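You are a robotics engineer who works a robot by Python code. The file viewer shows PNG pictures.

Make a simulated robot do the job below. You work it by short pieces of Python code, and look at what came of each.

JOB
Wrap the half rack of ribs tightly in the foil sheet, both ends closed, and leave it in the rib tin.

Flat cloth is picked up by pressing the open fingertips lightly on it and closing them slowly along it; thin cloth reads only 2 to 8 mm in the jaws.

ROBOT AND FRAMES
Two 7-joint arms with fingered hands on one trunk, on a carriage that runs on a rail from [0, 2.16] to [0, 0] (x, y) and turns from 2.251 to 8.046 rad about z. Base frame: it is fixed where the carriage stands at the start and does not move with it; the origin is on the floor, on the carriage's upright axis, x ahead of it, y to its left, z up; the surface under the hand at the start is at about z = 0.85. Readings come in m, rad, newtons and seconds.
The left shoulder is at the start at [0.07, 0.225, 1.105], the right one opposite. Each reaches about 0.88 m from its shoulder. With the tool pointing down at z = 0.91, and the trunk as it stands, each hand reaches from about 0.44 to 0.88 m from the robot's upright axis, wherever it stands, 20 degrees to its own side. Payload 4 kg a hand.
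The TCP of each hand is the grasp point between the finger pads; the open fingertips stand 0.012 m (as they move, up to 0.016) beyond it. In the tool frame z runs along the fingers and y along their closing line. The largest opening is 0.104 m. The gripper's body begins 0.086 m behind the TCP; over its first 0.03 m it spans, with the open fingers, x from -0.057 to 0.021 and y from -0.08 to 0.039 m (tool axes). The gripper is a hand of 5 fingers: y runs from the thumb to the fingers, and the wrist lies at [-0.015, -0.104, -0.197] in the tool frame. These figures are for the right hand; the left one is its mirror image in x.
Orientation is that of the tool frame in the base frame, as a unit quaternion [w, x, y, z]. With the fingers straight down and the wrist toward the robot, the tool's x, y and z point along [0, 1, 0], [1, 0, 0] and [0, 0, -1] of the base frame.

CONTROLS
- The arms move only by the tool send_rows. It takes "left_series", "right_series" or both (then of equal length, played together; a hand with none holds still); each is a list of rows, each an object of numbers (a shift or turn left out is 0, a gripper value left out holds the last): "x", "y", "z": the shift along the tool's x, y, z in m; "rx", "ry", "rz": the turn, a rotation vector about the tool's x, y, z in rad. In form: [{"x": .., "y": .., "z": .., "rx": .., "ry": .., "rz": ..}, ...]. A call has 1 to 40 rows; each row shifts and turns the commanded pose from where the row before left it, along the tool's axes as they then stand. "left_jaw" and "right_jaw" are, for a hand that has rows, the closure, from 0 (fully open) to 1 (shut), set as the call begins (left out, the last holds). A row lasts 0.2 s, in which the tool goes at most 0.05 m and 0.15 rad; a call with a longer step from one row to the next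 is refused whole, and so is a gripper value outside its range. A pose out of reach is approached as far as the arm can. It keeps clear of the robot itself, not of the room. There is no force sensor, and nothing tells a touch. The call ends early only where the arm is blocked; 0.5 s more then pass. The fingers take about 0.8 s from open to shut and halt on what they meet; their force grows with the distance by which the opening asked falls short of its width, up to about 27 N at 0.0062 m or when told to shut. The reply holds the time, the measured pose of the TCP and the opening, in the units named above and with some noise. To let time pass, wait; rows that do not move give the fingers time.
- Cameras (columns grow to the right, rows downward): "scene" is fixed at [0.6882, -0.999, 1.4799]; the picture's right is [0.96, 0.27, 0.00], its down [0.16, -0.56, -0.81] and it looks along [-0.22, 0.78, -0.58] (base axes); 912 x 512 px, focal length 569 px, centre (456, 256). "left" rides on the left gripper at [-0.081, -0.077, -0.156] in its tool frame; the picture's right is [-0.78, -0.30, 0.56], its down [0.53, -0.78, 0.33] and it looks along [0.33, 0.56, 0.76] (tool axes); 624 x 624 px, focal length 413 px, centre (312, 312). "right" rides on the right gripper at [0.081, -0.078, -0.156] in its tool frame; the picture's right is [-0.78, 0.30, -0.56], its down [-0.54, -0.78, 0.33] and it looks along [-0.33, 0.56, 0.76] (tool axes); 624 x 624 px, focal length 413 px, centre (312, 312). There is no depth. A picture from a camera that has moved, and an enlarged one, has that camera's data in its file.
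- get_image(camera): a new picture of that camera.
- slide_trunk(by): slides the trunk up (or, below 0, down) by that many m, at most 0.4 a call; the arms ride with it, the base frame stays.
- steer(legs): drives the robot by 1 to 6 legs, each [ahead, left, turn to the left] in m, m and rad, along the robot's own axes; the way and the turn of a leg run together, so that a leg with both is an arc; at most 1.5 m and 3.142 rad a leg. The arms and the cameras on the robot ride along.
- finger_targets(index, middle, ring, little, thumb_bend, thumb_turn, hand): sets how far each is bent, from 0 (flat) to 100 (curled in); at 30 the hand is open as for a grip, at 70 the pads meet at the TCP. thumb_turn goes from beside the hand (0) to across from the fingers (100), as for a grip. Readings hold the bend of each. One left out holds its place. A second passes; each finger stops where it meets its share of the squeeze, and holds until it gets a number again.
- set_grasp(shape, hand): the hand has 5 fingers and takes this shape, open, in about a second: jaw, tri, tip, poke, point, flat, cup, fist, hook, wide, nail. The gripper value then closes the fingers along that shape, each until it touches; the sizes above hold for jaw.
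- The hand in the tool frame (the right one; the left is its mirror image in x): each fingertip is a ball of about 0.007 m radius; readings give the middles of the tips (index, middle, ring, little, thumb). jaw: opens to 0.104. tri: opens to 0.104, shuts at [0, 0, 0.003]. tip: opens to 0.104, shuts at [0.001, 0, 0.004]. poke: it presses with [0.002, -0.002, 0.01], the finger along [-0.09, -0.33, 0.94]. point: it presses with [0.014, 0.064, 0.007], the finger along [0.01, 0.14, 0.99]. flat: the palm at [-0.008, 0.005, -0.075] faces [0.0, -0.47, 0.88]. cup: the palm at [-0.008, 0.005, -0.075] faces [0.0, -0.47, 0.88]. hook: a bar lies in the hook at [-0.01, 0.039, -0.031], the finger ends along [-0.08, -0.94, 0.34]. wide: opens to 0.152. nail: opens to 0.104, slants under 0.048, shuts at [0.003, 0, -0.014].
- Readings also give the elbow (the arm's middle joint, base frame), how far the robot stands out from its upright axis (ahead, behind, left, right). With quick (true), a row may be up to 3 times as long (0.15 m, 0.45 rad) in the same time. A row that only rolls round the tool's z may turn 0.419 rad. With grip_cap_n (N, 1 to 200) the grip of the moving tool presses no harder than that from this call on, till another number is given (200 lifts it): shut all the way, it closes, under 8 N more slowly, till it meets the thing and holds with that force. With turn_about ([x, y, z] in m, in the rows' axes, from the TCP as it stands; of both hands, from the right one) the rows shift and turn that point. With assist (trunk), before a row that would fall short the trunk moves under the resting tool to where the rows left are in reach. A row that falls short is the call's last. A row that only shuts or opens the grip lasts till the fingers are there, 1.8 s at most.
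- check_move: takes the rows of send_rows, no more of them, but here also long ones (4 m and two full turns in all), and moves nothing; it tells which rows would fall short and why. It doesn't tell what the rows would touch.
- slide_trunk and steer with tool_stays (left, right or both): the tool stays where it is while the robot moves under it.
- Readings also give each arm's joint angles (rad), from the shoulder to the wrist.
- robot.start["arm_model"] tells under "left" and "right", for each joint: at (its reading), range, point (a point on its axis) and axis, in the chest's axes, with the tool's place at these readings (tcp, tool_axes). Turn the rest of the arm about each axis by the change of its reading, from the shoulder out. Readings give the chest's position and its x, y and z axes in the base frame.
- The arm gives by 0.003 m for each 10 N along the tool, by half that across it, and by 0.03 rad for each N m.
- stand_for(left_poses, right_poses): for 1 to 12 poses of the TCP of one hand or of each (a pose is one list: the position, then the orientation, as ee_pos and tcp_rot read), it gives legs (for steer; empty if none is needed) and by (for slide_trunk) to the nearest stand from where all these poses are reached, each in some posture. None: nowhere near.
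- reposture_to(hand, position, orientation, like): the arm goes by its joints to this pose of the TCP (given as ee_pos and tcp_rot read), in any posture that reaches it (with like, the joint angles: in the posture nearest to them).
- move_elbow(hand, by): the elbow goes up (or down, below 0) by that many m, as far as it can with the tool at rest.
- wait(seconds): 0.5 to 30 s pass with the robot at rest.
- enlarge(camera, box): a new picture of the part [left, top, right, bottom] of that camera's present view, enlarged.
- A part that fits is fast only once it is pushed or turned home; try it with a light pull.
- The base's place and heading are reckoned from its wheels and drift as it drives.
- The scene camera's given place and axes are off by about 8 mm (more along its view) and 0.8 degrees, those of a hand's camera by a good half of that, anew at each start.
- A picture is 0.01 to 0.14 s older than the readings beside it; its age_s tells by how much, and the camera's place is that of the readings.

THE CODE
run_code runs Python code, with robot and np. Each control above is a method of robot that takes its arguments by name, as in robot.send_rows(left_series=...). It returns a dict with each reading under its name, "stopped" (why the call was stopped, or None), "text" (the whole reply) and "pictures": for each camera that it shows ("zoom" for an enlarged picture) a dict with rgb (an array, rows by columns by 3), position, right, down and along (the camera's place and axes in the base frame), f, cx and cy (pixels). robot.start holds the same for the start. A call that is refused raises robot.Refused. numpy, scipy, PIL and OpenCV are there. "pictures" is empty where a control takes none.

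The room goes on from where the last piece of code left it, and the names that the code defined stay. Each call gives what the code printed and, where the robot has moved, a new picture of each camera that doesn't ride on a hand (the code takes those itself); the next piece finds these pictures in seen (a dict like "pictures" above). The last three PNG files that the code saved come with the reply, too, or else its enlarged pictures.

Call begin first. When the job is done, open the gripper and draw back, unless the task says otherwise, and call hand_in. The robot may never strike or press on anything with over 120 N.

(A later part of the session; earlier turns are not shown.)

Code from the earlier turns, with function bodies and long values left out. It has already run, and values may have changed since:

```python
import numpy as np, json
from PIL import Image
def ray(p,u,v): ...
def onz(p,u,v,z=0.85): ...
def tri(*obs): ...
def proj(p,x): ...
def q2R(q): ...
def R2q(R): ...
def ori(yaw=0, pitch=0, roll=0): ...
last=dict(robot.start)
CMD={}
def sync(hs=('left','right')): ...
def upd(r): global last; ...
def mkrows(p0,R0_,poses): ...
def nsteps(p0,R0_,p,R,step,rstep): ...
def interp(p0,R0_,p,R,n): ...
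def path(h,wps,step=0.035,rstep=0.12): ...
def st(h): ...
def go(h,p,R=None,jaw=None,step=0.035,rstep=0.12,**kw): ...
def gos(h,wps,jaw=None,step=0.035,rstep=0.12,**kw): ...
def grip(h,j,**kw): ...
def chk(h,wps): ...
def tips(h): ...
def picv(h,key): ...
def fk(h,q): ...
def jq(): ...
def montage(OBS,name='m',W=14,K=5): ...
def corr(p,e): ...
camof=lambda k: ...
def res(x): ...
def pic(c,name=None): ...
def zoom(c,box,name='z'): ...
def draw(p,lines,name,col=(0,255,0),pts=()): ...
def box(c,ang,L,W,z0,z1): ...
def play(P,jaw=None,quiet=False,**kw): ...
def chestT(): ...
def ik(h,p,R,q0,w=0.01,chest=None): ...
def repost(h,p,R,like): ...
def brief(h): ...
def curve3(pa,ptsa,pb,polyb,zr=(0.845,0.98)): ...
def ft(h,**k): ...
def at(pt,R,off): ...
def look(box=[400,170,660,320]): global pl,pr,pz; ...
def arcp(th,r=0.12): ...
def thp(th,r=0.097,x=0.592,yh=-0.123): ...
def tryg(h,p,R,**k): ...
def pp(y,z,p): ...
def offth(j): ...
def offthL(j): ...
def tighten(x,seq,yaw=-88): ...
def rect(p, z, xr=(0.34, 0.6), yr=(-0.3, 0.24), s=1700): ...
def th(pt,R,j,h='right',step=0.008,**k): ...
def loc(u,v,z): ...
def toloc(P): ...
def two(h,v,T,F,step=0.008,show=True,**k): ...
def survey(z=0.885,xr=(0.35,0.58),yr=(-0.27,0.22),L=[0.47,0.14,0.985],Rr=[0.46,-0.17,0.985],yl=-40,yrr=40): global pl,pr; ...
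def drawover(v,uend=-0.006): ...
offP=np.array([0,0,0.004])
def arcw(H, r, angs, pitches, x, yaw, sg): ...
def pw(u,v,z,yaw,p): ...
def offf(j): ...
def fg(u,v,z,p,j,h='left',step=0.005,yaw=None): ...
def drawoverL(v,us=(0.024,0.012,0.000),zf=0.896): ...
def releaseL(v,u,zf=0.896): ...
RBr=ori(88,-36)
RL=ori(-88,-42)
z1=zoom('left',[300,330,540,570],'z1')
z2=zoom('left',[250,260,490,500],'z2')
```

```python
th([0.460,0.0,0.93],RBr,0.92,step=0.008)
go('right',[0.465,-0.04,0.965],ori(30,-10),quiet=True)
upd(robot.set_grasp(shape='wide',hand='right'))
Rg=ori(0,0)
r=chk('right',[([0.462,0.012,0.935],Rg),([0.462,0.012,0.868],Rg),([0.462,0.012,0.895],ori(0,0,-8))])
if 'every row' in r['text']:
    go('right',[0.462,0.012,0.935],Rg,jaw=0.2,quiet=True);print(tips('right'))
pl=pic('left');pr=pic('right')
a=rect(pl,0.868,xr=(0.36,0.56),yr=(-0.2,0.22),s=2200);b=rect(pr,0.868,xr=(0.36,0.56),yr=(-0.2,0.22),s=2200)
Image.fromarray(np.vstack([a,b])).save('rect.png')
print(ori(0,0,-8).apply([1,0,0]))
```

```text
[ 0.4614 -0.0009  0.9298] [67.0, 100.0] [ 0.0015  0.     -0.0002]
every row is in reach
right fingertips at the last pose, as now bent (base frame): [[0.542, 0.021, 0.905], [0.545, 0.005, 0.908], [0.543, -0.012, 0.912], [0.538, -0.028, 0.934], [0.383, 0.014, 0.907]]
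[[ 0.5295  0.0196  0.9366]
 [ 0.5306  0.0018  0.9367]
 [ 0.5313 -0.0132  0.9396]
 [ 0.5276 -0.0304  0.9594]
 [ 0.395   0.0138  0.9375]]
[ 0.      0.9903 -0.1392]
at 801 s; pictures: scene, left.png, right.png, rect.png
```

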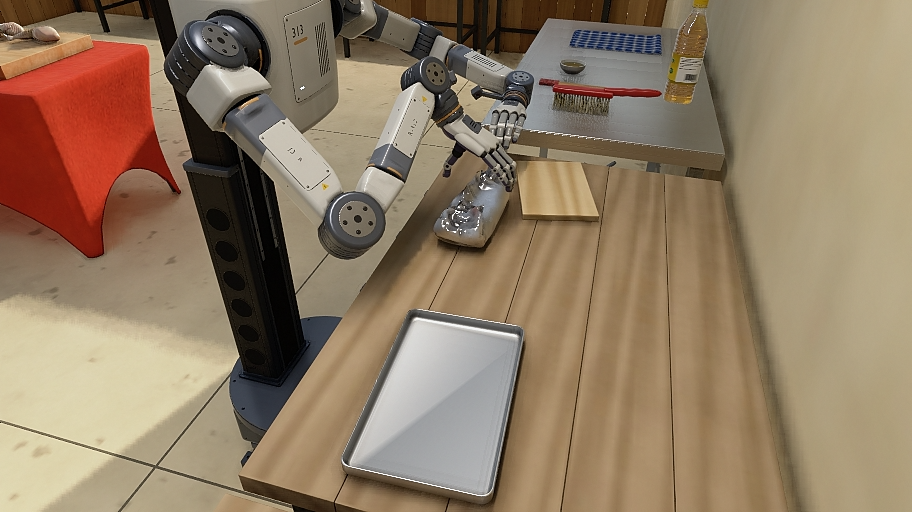

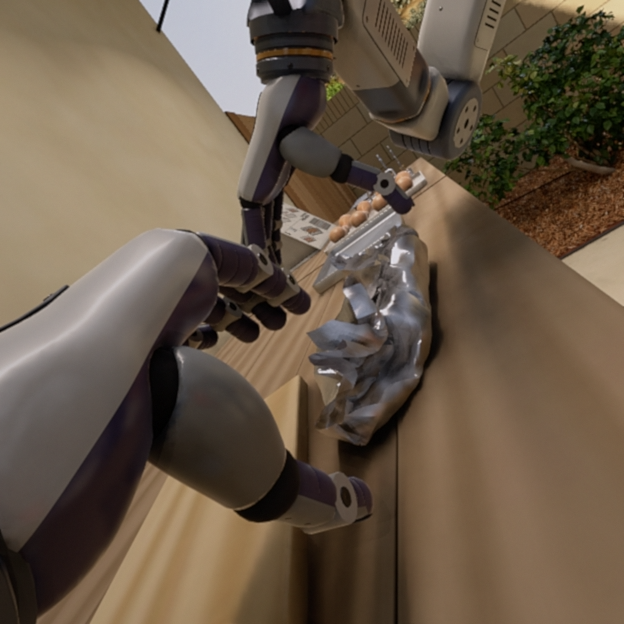

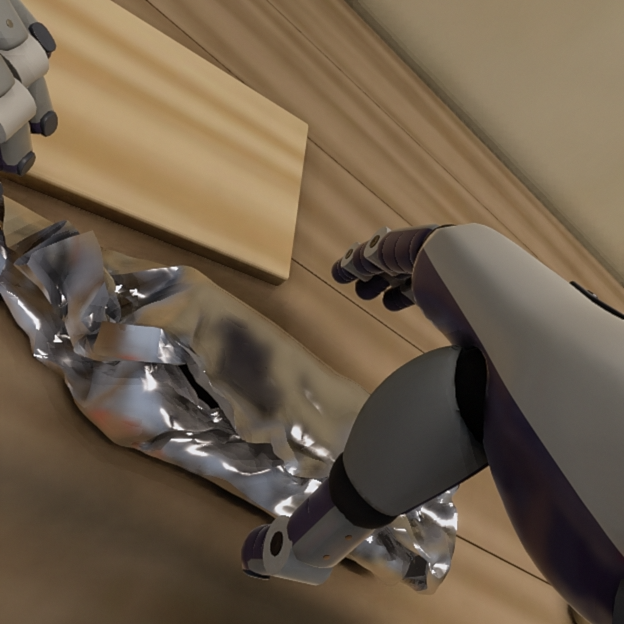

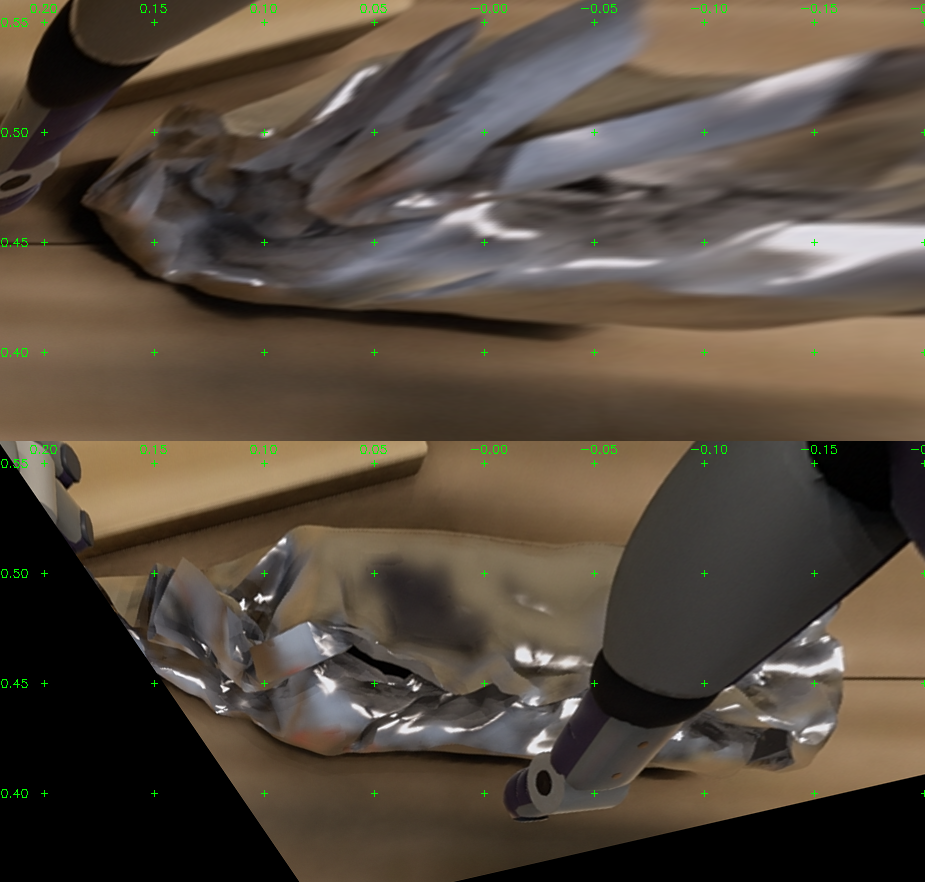

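```python
Rg=ori(-2,0)
go('right',[0.463,0.010,0.867],Rg,jaw=0.25,step=0.012,quiet=True);print(tips('right'))
grip('right',1.0,grip_cap_n=14,quiet=True);brief('right')
for i in range(2):
    upd(robot.wait(seconds=0.6));brief('right')
print(tips('right'))
pr=pic('right');pl=pic('left')
```

```text
[[ 0.5284  0.0176  0.8665]
 [ 0.5291  0.0008  0.8646]
 [ 0.5296 -0.0151  0.8686]
 [ 0.5263 -0.0321  0.8889]
 [ 0.4016  0.0155  0.8665]]
cmd [0.463 0.01  0.867] err [ 0.0027  0.0035 -0.0011] rot [-0.3  0.2 -0.4] w 0.0935 tipz [0.863  0.8629 0.8649 0.8817 0.8623] [31.0, 36.0, 36.0, 38.0, 34.0, 98.0]
cmd [0.463 0.01  0.867] err [ 0.0023  0.0035 -0.0014] rot [-0.2  0.2 -0.4] w 0.087 tipz [0.8616 0.8621 0.8666 0.8803 0.8628] [33.0, 38.0, 38.0, 40.0, 38.0, 98.0]
cmd [0.463 0.01  0.867] err [ 0.0014  0.0027 -0.0012] rot [-0.3  0.2 -0.4] w 0.0872 tipz [0.8621 0.8623 0.8665 0.8799 0.862 ] [33.0, 37.0, 38.0, 40.0, 39.0, 98.0]
[[ 0.519   0.0172  0.8621]
 [ 0.514  -0.001   0.8623]
 [ 0.5133 -0.0173  0.8665]
 [ 0.511  -0.0314  0.8799]
 [ 0.4142  0.015   0.862 ]]
at 805 s; pictures: scene, right.png, left.png
```

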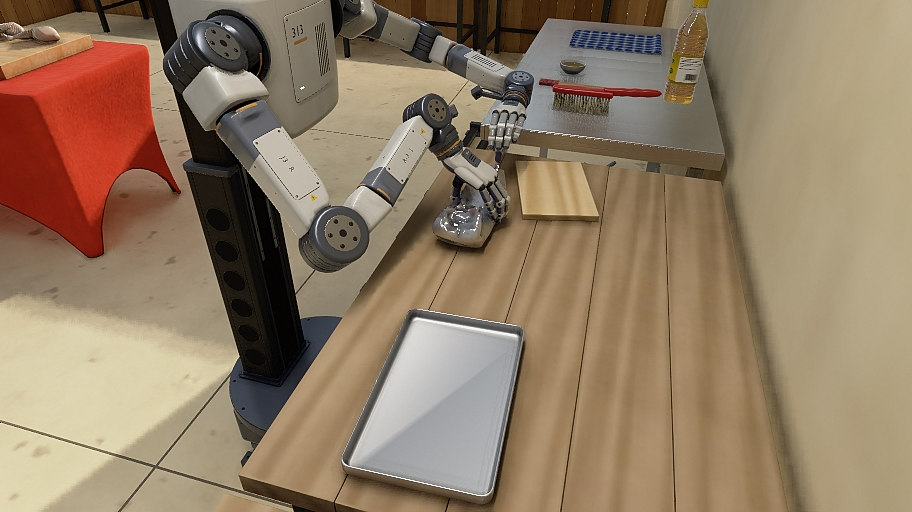

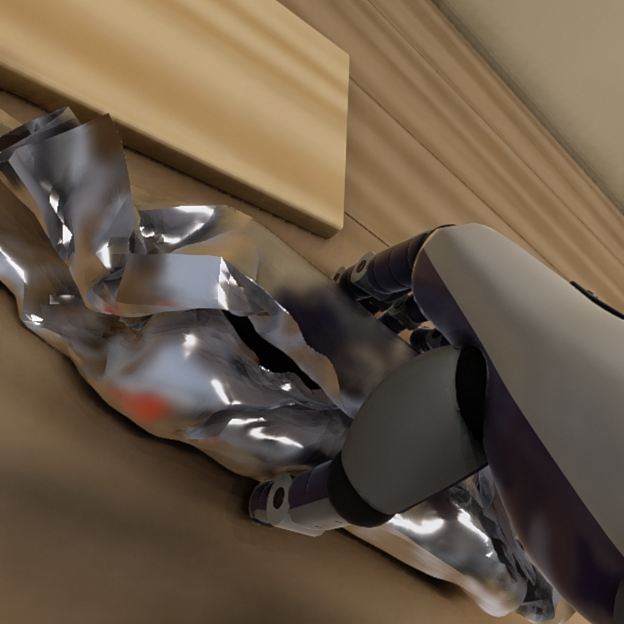

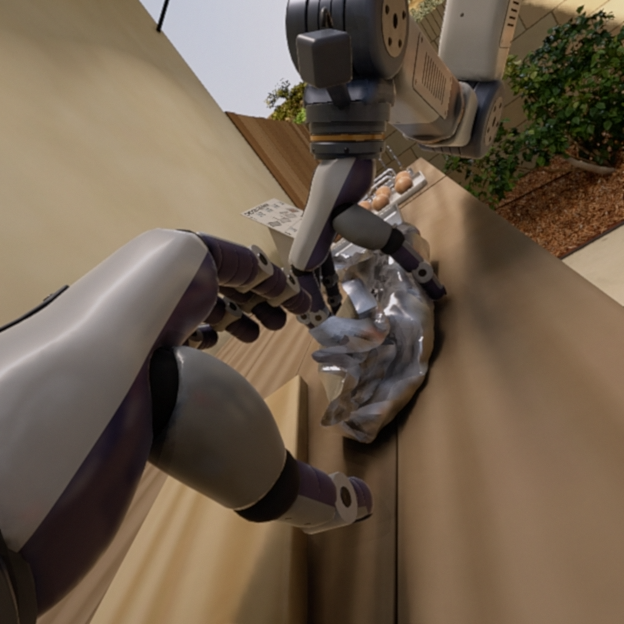

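```python
go('right',[0.463,0.009,0.877],ori(-2,0,4),step=0.003,rstep=0.03,quiet=True);brief('right')
pl=pic('left','l0')
if last['right_grip_width']>0.083:
    go('right',[0.461,0.007,0.890],ori(-2,0,10),step=0.003,rstep=0.03,quiet=True);brief('right')
pr=pic('right');z1=zoom('left',[250,230,490,470],'z1')
```

```text
cmd [0.463 0.009 0.877] err [ 0.0015  0.0027 -0.0012] rot [-0.3  0.1 -0.4] w 0.0872 tipz [0.8718 0.8715 0.8745 0.887  0.8726] [33.0, 37.0, 38.0, 40.0, 40.0, 98.0]
cmd [0.461 0.007 0.89 ] err [ 0.0012  0.0019 -0.0001] rot [-0.3  0.4 -0.1] w 0.0872 tipz [0.8865 0.8843 0.8855 0.8962 0.8869] [33.0, 37.0, 38.0, 40.0, 40.0, 98.0]
at 809 s; pictures: scene, l0.png, right.png, z1.png
```

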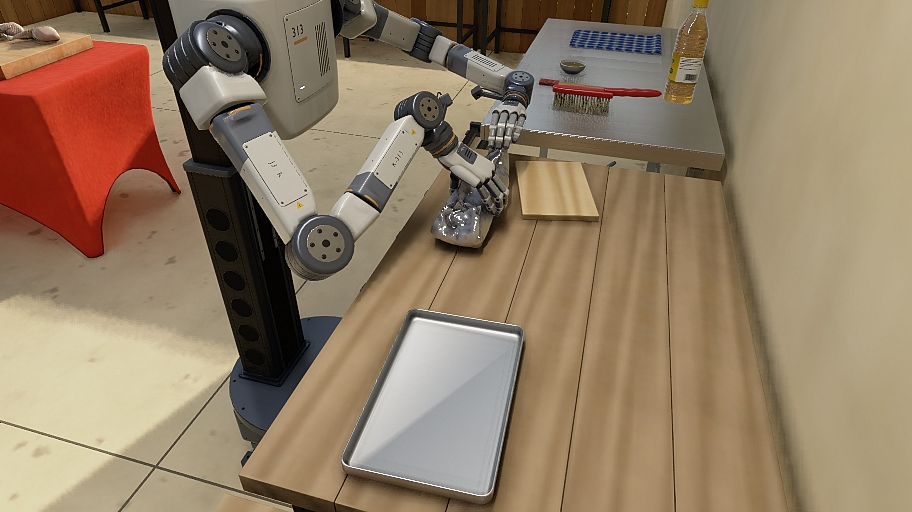

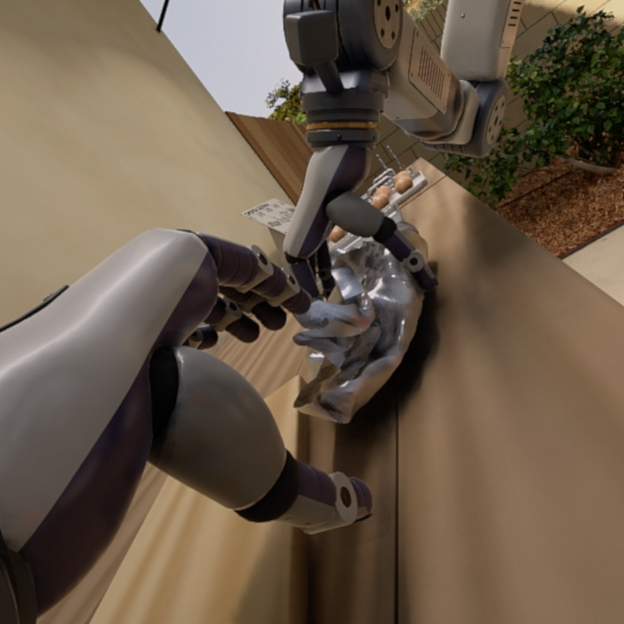

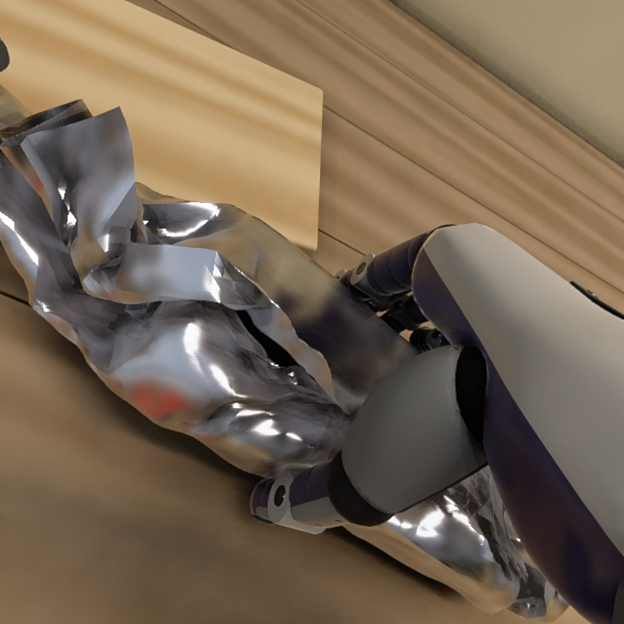

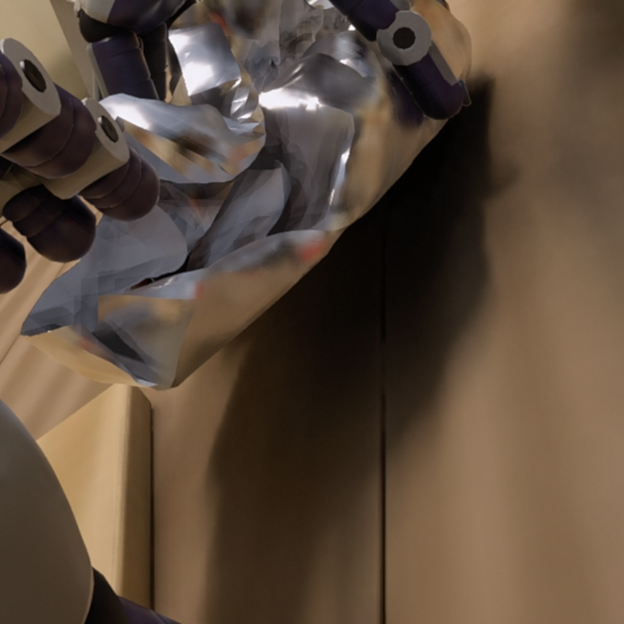

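```python
RL2=ori(-88,-45)
th([0.468,0.232,0.915],RL2,0.0,h='left',step=0.015,jaw=0.0)
th([0.474,0.192,0.912],RL2,0.0,h='left',step=0.015)
pr=pic('right','r0')
th([0.474,0.178,0.870],RL2,0.0,h='left',step=0.01)
th([0.474,0.152,0.868],RL2,0.0,h='left',step=0.008)
pr=pic('right');pl=pic('left');brief('right')
```

```text
[0.4705 0.2335 0.9184] [33.0, 97.0] [ 0.0023 -0.0001  0.0014]
[0.4752 0.1926 0.9151] [33.0, 97.0] [ 0.0011 -0.0009  0.0013]
[0.4746 0.1794 0.8707] [33.0, 97.0] [ 0.0005 -0.0001 -0.0011]
[0.4744 0.1541 0.8703] [33.0, 97.0] [0.0003 0.0006 0.0005]
cmd [0.461 0.007 0.89 ] err [ 0.001   0.002  -0.0004] rot [-0.3  0.2 -0.1] w 0.0872 tipz [0.8862 0.884  0.8853 0.8961 0.8866] [33.0, 37.0, 38.0, 40.0, 40.0, 98.0]
at 814 s; pictures: scene, r0.png, right.png, left.png
```

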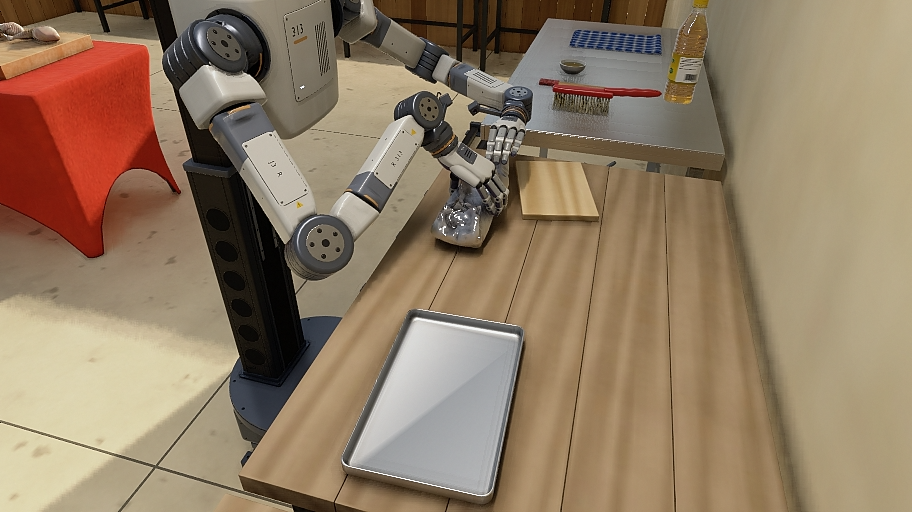

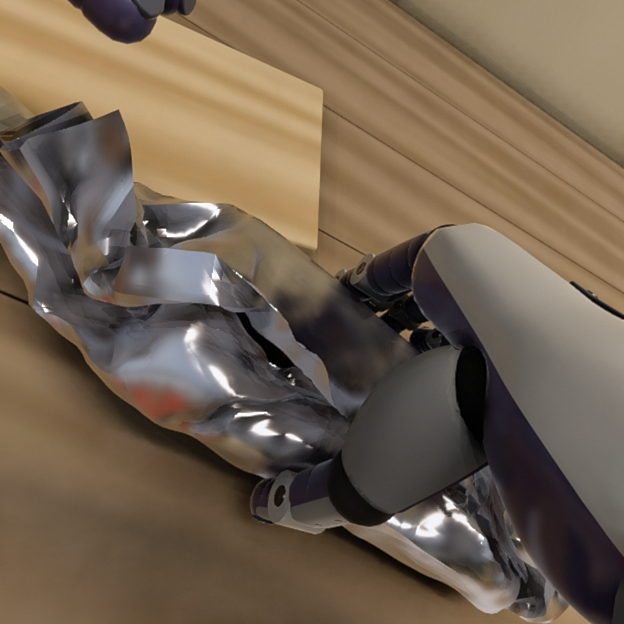

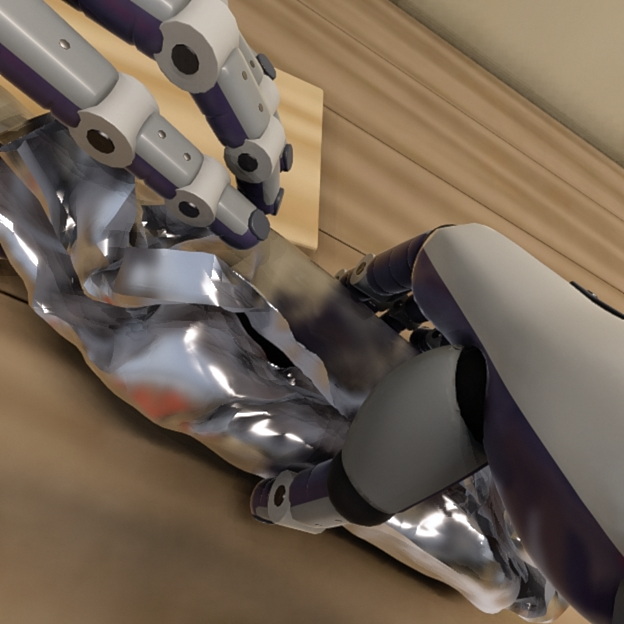

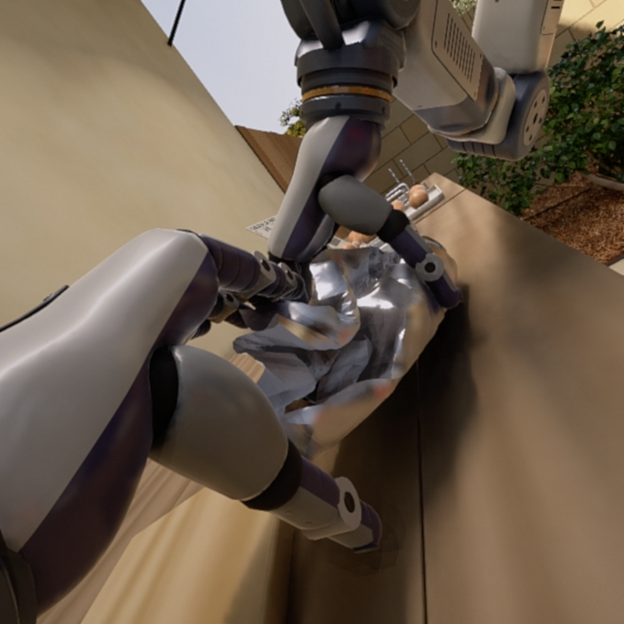

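```python
def both(lp,lR,j,rp,rR,step=0.004):
    pL,RLx=at(lp,lR,offth(j))
    n=max(nsteps(*CMD['left'],pL,RLx,step,0.05),nsteps(*CMD['right'],np.array(rp),rR,step,0.03))
    play({'left':interp(*CMD['left'],pL,RLx,n),'right':interp(*CMD['right'],np.array(rp,float),rR,n)},{'left':j},quiet=True)
    print(tips('left')[[0,1,4]],last['left_bend'],last['right_grip_width'])
both([0.472,0.140,0.880],RL2,0.15,[0.462,0.008,0.881],ori(-2,0,6))
pl=pic('left','l0')
both([0.470,0.133,0.888],ori(-88,-42),0.45,[0.463,0.010,0.868],ori(-2,0,0))
pr=pic('right');pl=pic('left')
```

```text
[[0.4711 0.0656 0.9535]
 [0.4876 0.0652 0.9546]
 [0.4732 0.14   0.8819]] [36.0, 36.0, 36.0, 37.0, 37.0, 98.0] 0.0872
[[0.4688 0.0781 0.936 ]
 [0.4853 0.0791 0.9361]
 [0.4717 0.1327 0.8886]] [48.0, 48.0, 48.0, 48.0, 49.0, 100.0] 0.0872
at 816 s; pictures: scene, l0.png, right.png, left.png
```

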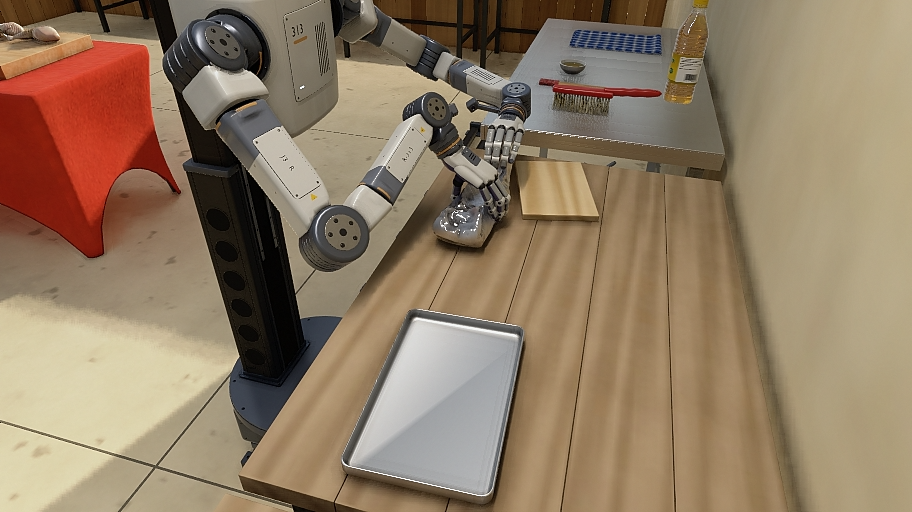

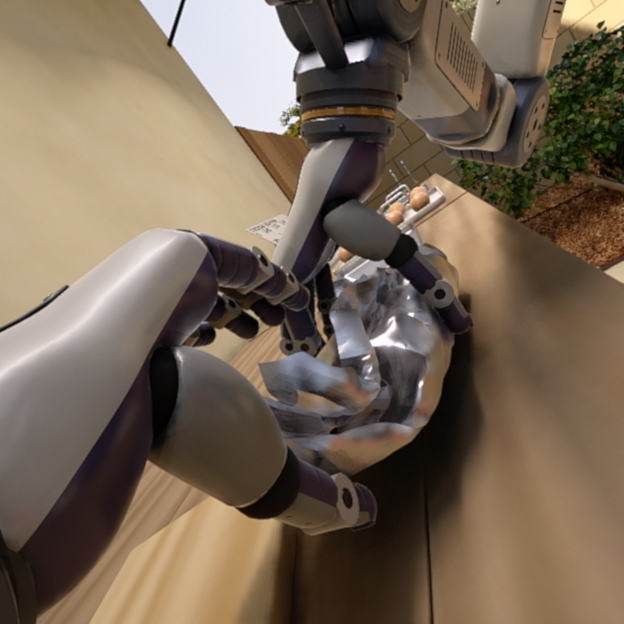

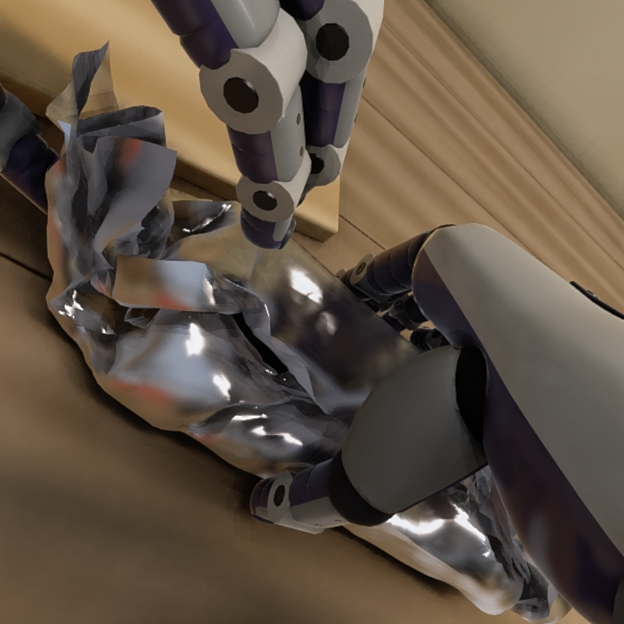

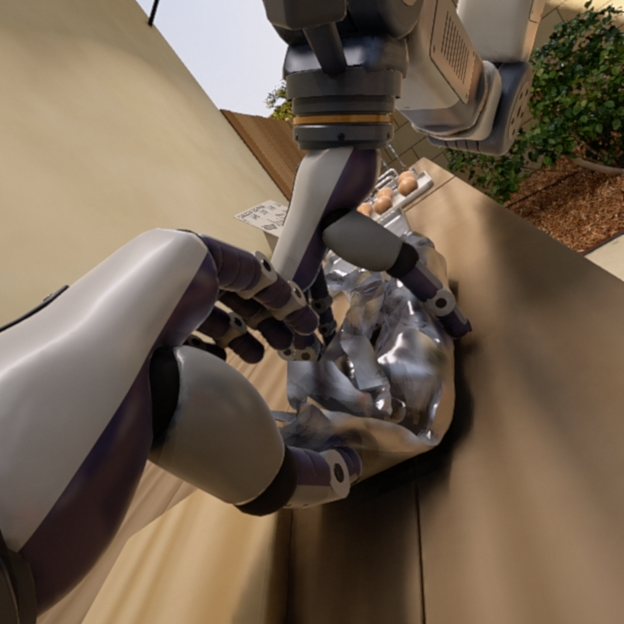

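```python
th([0.469,0.126,0.898],ori(-88,-36),0.68,h='left',step=0.004,jaw=0.68,rstep=0.05);print(tips('left'))
pr=pic('right','r0')
grip('left',1.0,grip_cap_n=8,quiet=True);upd(robot.wait(seconds=0.6));brief('left');print(tips('left'))
pr=pic('right');pl=pic('left')
```

```text
[0.4688 0.126  0.8978] [57.0, 100.0] [-0.      0.0005 -0.    ]
[[0.4639 0.0871 0.9249]
 [0.481  0.0875 0.9256]
 [0.4984 0.092  0.9271]
 [0.512  0.0983 0.9377]
 [0.4688 0.126  0.8978]]
cmd [0.4696 0.1083 0.9146] err [-0.      0.0005  0.0001] rot [ 0.2 -0.1 -0.3] w 0.0 tipz [0.9131 0.9141 0.9151 0.9257 0.9042] [70.0, 71.0, 72.0, 71.0, 70.0, 100.0]
[[0.4636 0.105  0.9131]
 [0.4809 0.1044 0.9141]
 [0.497  0.1102 0.9151]
 [0.5112 0.1158 0.9257]
 [0.4696 0.1167 0.9042]]
at 819 s; pictures: scene, r0.png, right.png, left.png
```

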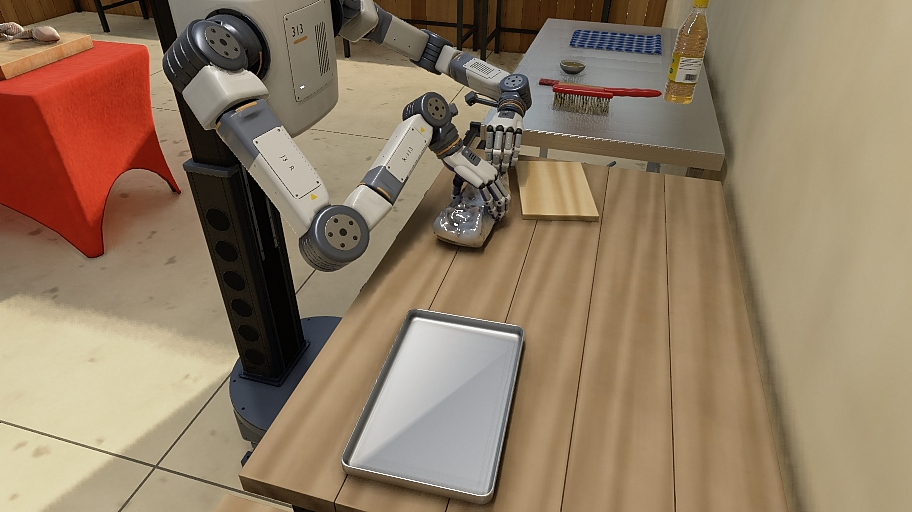

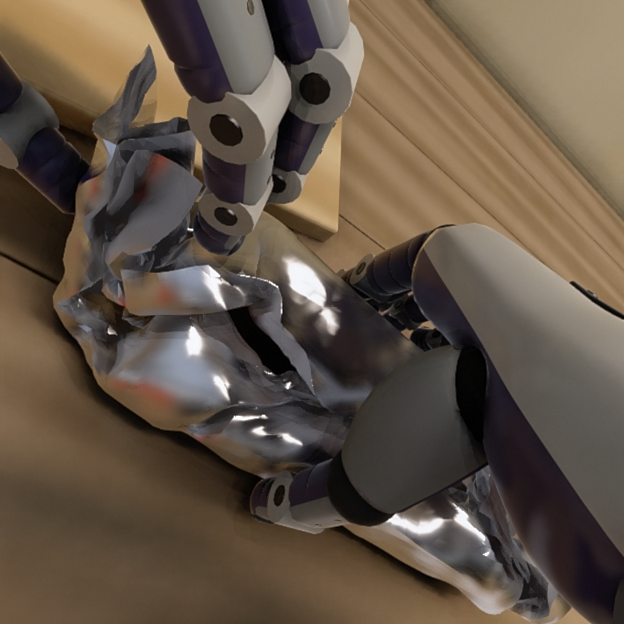

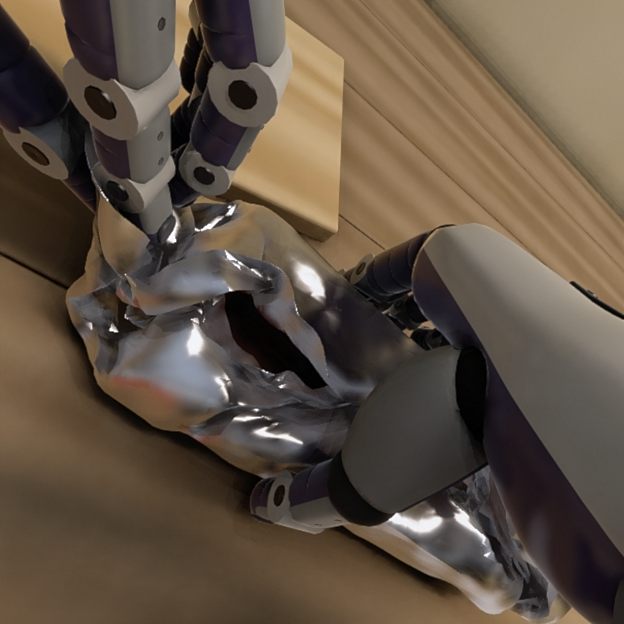

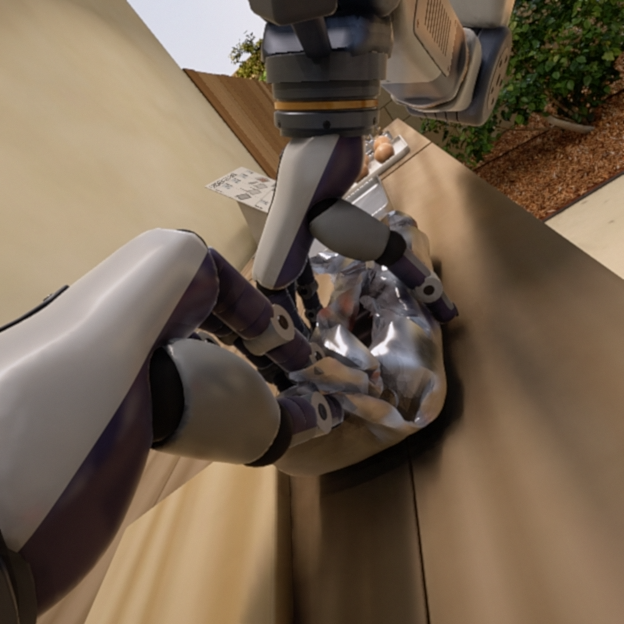

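```python
grip('right',0.2,quiet=True);print(tips('right'))
go('right',[0.463,0.005,0.935],ori(-2,0),step=0.012,quiet=True)
pr=pic('right','r0')
go('right',[0.47,-0.06,0.965],ori(35,-5),quiet=True)
upd(robot.set_grasp(shape='jaw',hand='right'))
RB3=ori(88,-12)
go('right',[0.490,0.020,0.955],RB3,jaw=0.92,quiet=True);print(tips('right'))
pr=pic('right');pl=pic('left')
```

```text
[[ 0.5313  0.0158  0.8709]
 [ 0.5312 -0.0002  0.8695]
 [ 0.5324 -0.0185  0.8728]
 [ 0.5257 -0.0332  0.8911]
 [ 0.3946  0.0149  0.8715]]
[[0.4847 0.034  0.956 ]
 [0.5023 0.034  0.9554]
 [0.5183 0.0337 0.9606]
 [0.5332 0.0328 0.9726]
 [0.4905 0.014  0.9536]]
at 827 s; pictures: scene, r0.png, right.png, left.png
```

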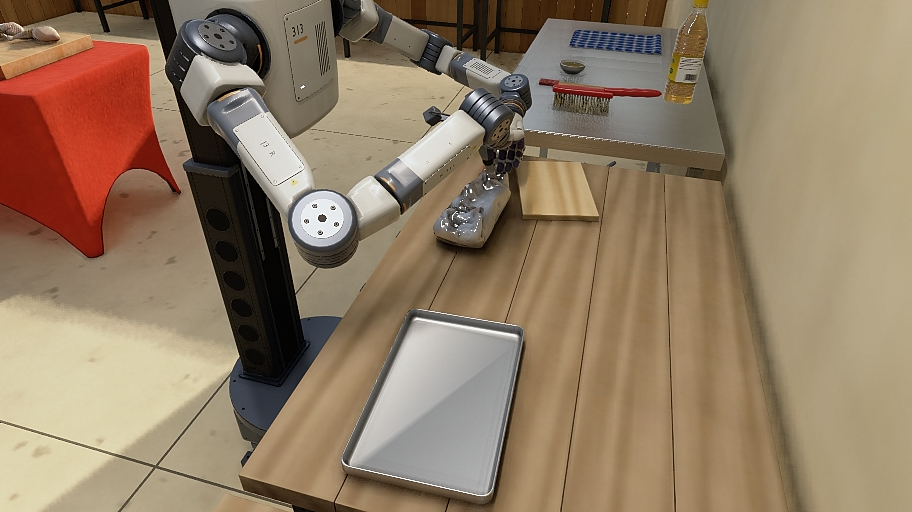

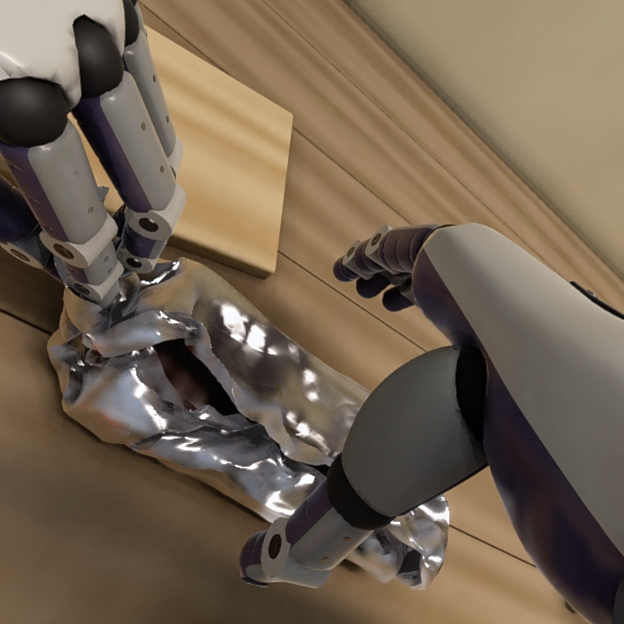

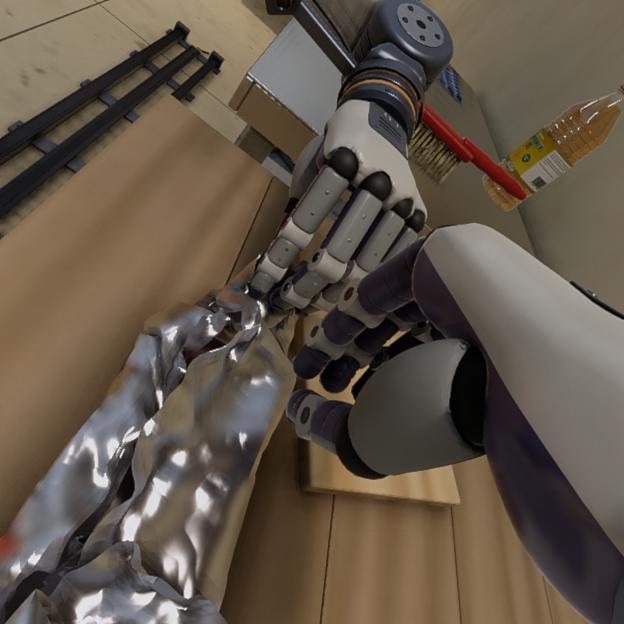

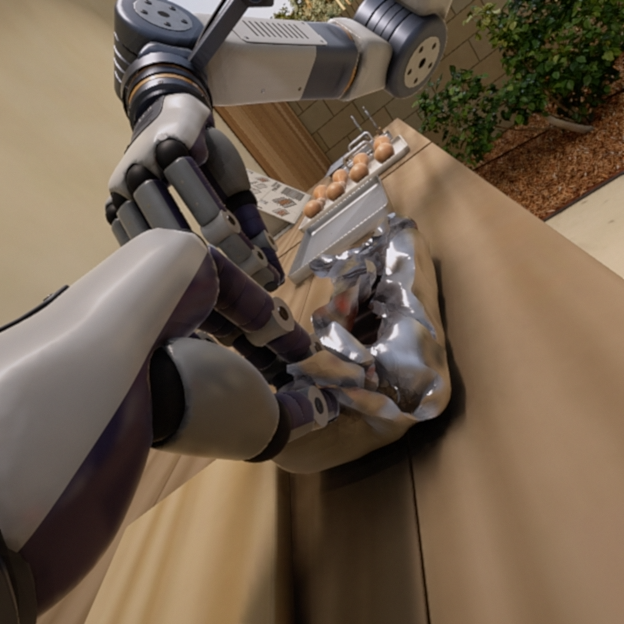

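```python
go('right',[0.494,0.034,0.922],RB3,step=0.012,quiet=True)
go('right',[0.480,0.035,0.910],RB3,step=0.006,quiet=True)
pr=pic('right','r0')
go('right',[0.464,0.035,0.903],RB3,step=0.005,quiet=True)
go('right',[0.455,0.035,0.901],RB3,step=0.004,quiet=True);brief('right')
pr=pic('right');pl=pic('left')
```

```text
cmd [0.455 0.035 0.901] err [0.0027 0.0016 0.0004] rot [-0.3 -0.3  0. ] w 0.0091 tipz [0.8996 0.8998 0.905  0.917  0.8951] [67.0, 67.0, 67.0, 67.0, 66.0, 100.0]
at 832 s; pictures: scene, r0.png, right.png, left.png
```

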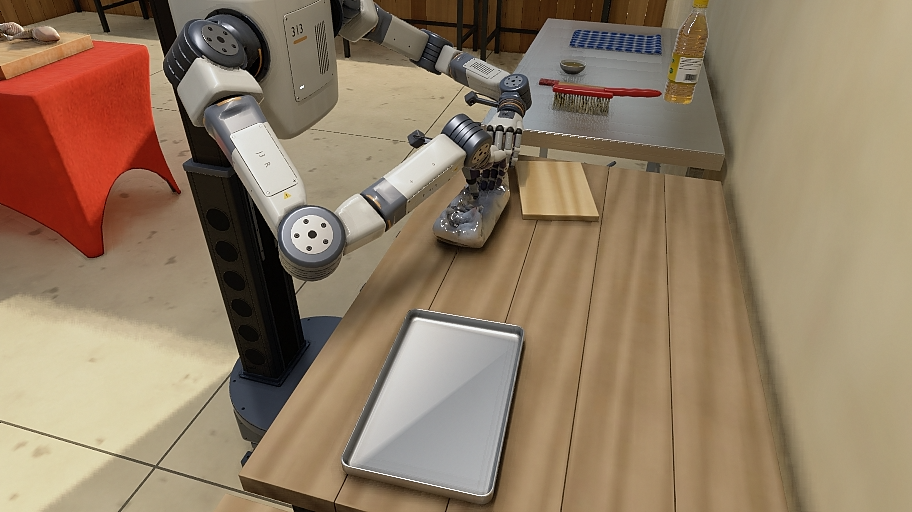

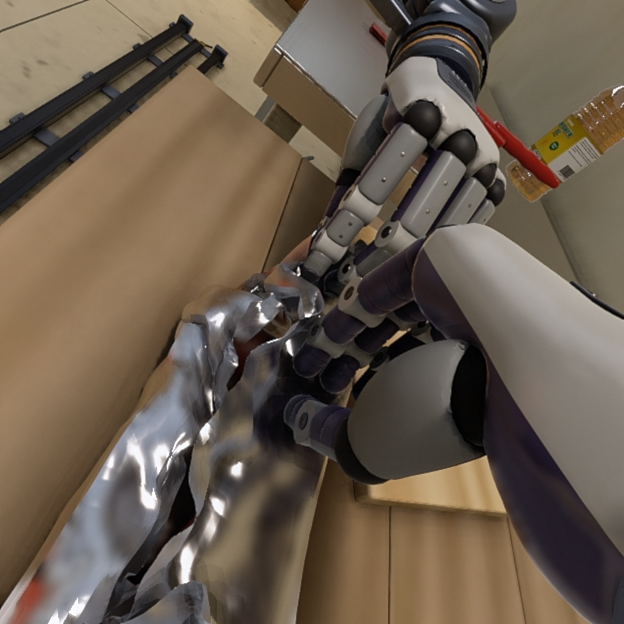

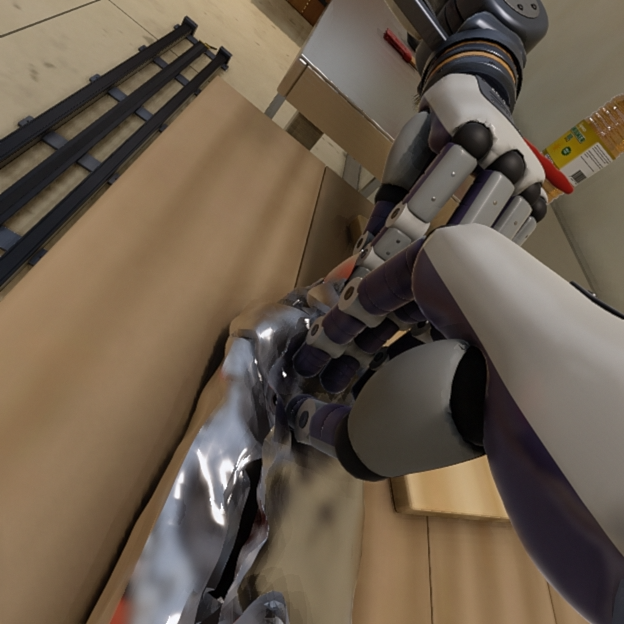

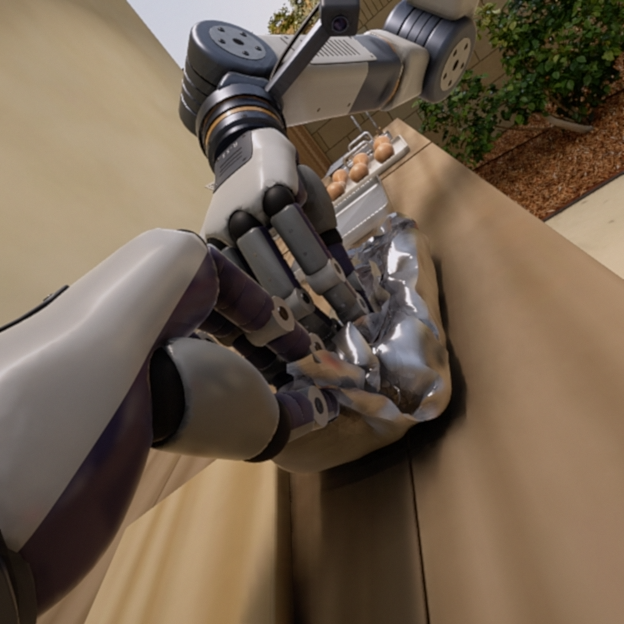

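```python
go('right',[0.457,0.033,0.932],RB3,step=0.008,quiet=True)
pr=pic('right','r0')
RB4=ori(88,-28)
go('right',[0.484,-0.014,0.934],RB4,step=0.025,quiet=True)
go('right',[0.477,-0.014,0.912],RB4,step=0.008,quiet=True)
go('right',[0.460,-0.014,0.904],RB4,step=0.005,quiet=True);brief('right');print(tips('right'))
pr=pic('right');pl=pic('left')
```

```text
cmd [ 0.46  -0.014  0.904] err [0.0012 0.002  0.0012] rot [-0.5 -0.2 -0.1] w 0.0085 tipz [0.9067 0.9067 0.9118 0.9232 0.8963] [67.0, 67.0, 67.0, 67.0, 66.0, 100.0]
[[ 0.4558 -0.0001  0.9067]
 [ 0.4728 -0.0013  0.9067]
 [ 0.4888 -0.003   0.9118]
 [ 0.5035 -0.0073  0.9232]
 [ 0.4605 -0.021   0.8963]]
at 840 s; pictures: scene, r0.png, right.png, left.png
```

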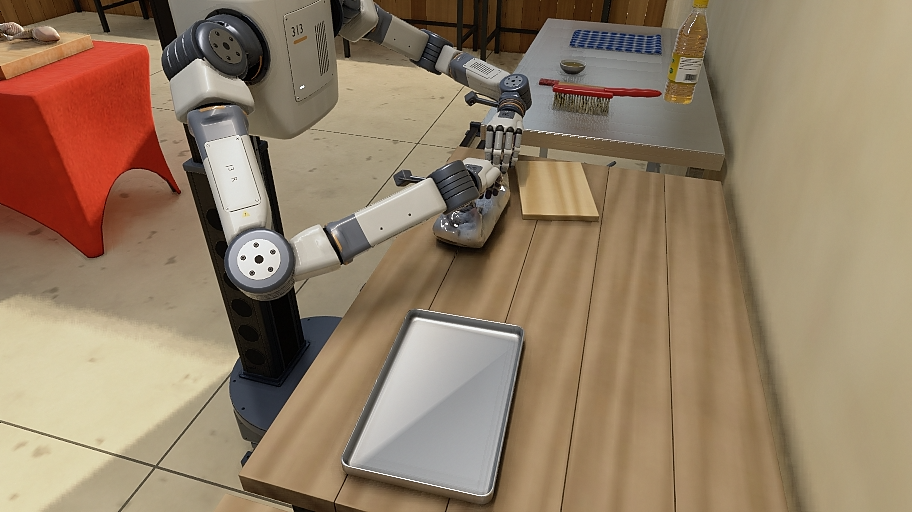

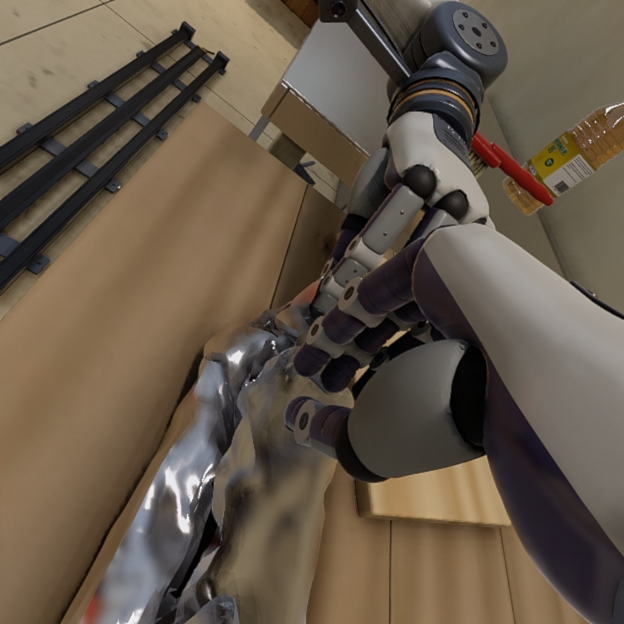

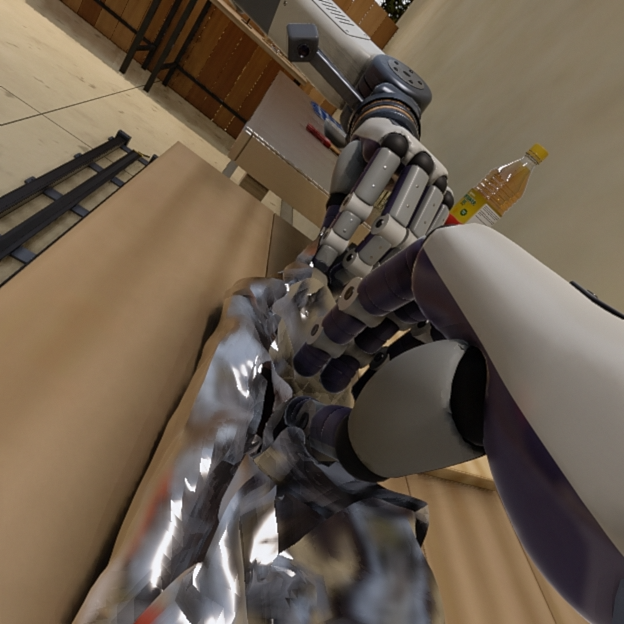

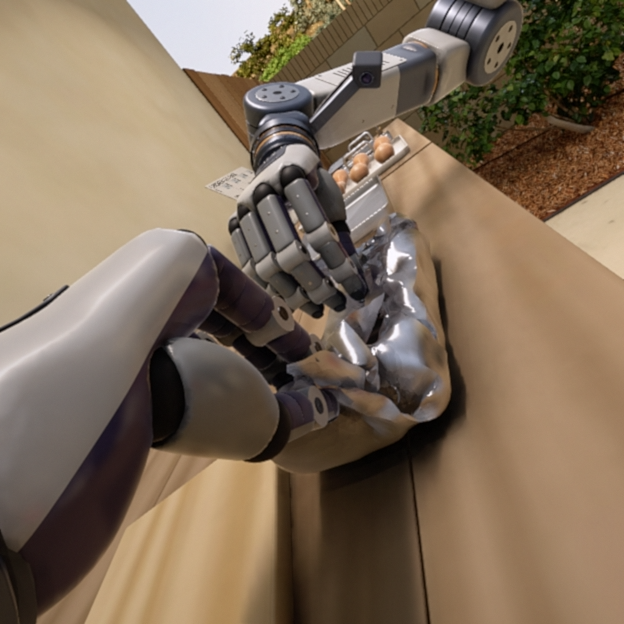

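```python
gos('left',[at([0.468,0.093,0.924],ori(-88,-26),offP),at([0.466,0.076,0.927],ori(-88,-16),offP)],step=0.005,rstep=0.05,quiet=True);brief('left');brief('right')
pl=pic('left','l0')
gos('left',[at([0.464,0.060,0.923],ori(-88,-9),offP),at([0.462,0.050,0.915],ori(-88,-6),offP)],step=0.005,rstep=0.05,quiet=True);brief('left');brief('right')
pr=pic('right');pl=pic('left')
```

```text
cmd [0.466  0.0771 0.9308] err [ 0.0019 -0.      0.0014] rot [ 0.1  0.1 -0.4] w 0.0 tipz [0.9299 0.93   0.9322 0.9445 0.9259] [70.0, 71.0, 72.0, 72.0, 70.0, 100.0]
cmd [ 0.46  -0.014  0.904] err [0.0012 0.0022 0.0009] rot [-0.4 -0.2 -0.1] w 0.0075 tipz [0.9064 0.9064 0.9115 0.9229 0.896 ] [67.0, 67.0, 67.0, 67.0, 67.0, 100.0]
cmd [0.462  0.0504 0.919 ] err [0.0024 0.0002 0.0023] rot [-0.3  0.  -0.5] w 0.0 tipz [0.9184 0.9178 0.9212 0.9337 0.9162] [70.0, 71.0, 72.0, 72.0, 70.0, 100.0]
cmd [ 0.46  -0.014  0.904] err [0.0011 0.0015 0.0009] rot [-0.5 -0.2 -0. ] w 0.0064 tipz [0.9064 0.9054 0.9115 0.9229 0.8968] [67.0, 69.0, 67.0, 67.0, 68.0, 100.0]
at 844 s; pictures: scene, l0.png, right.png, left.png
```

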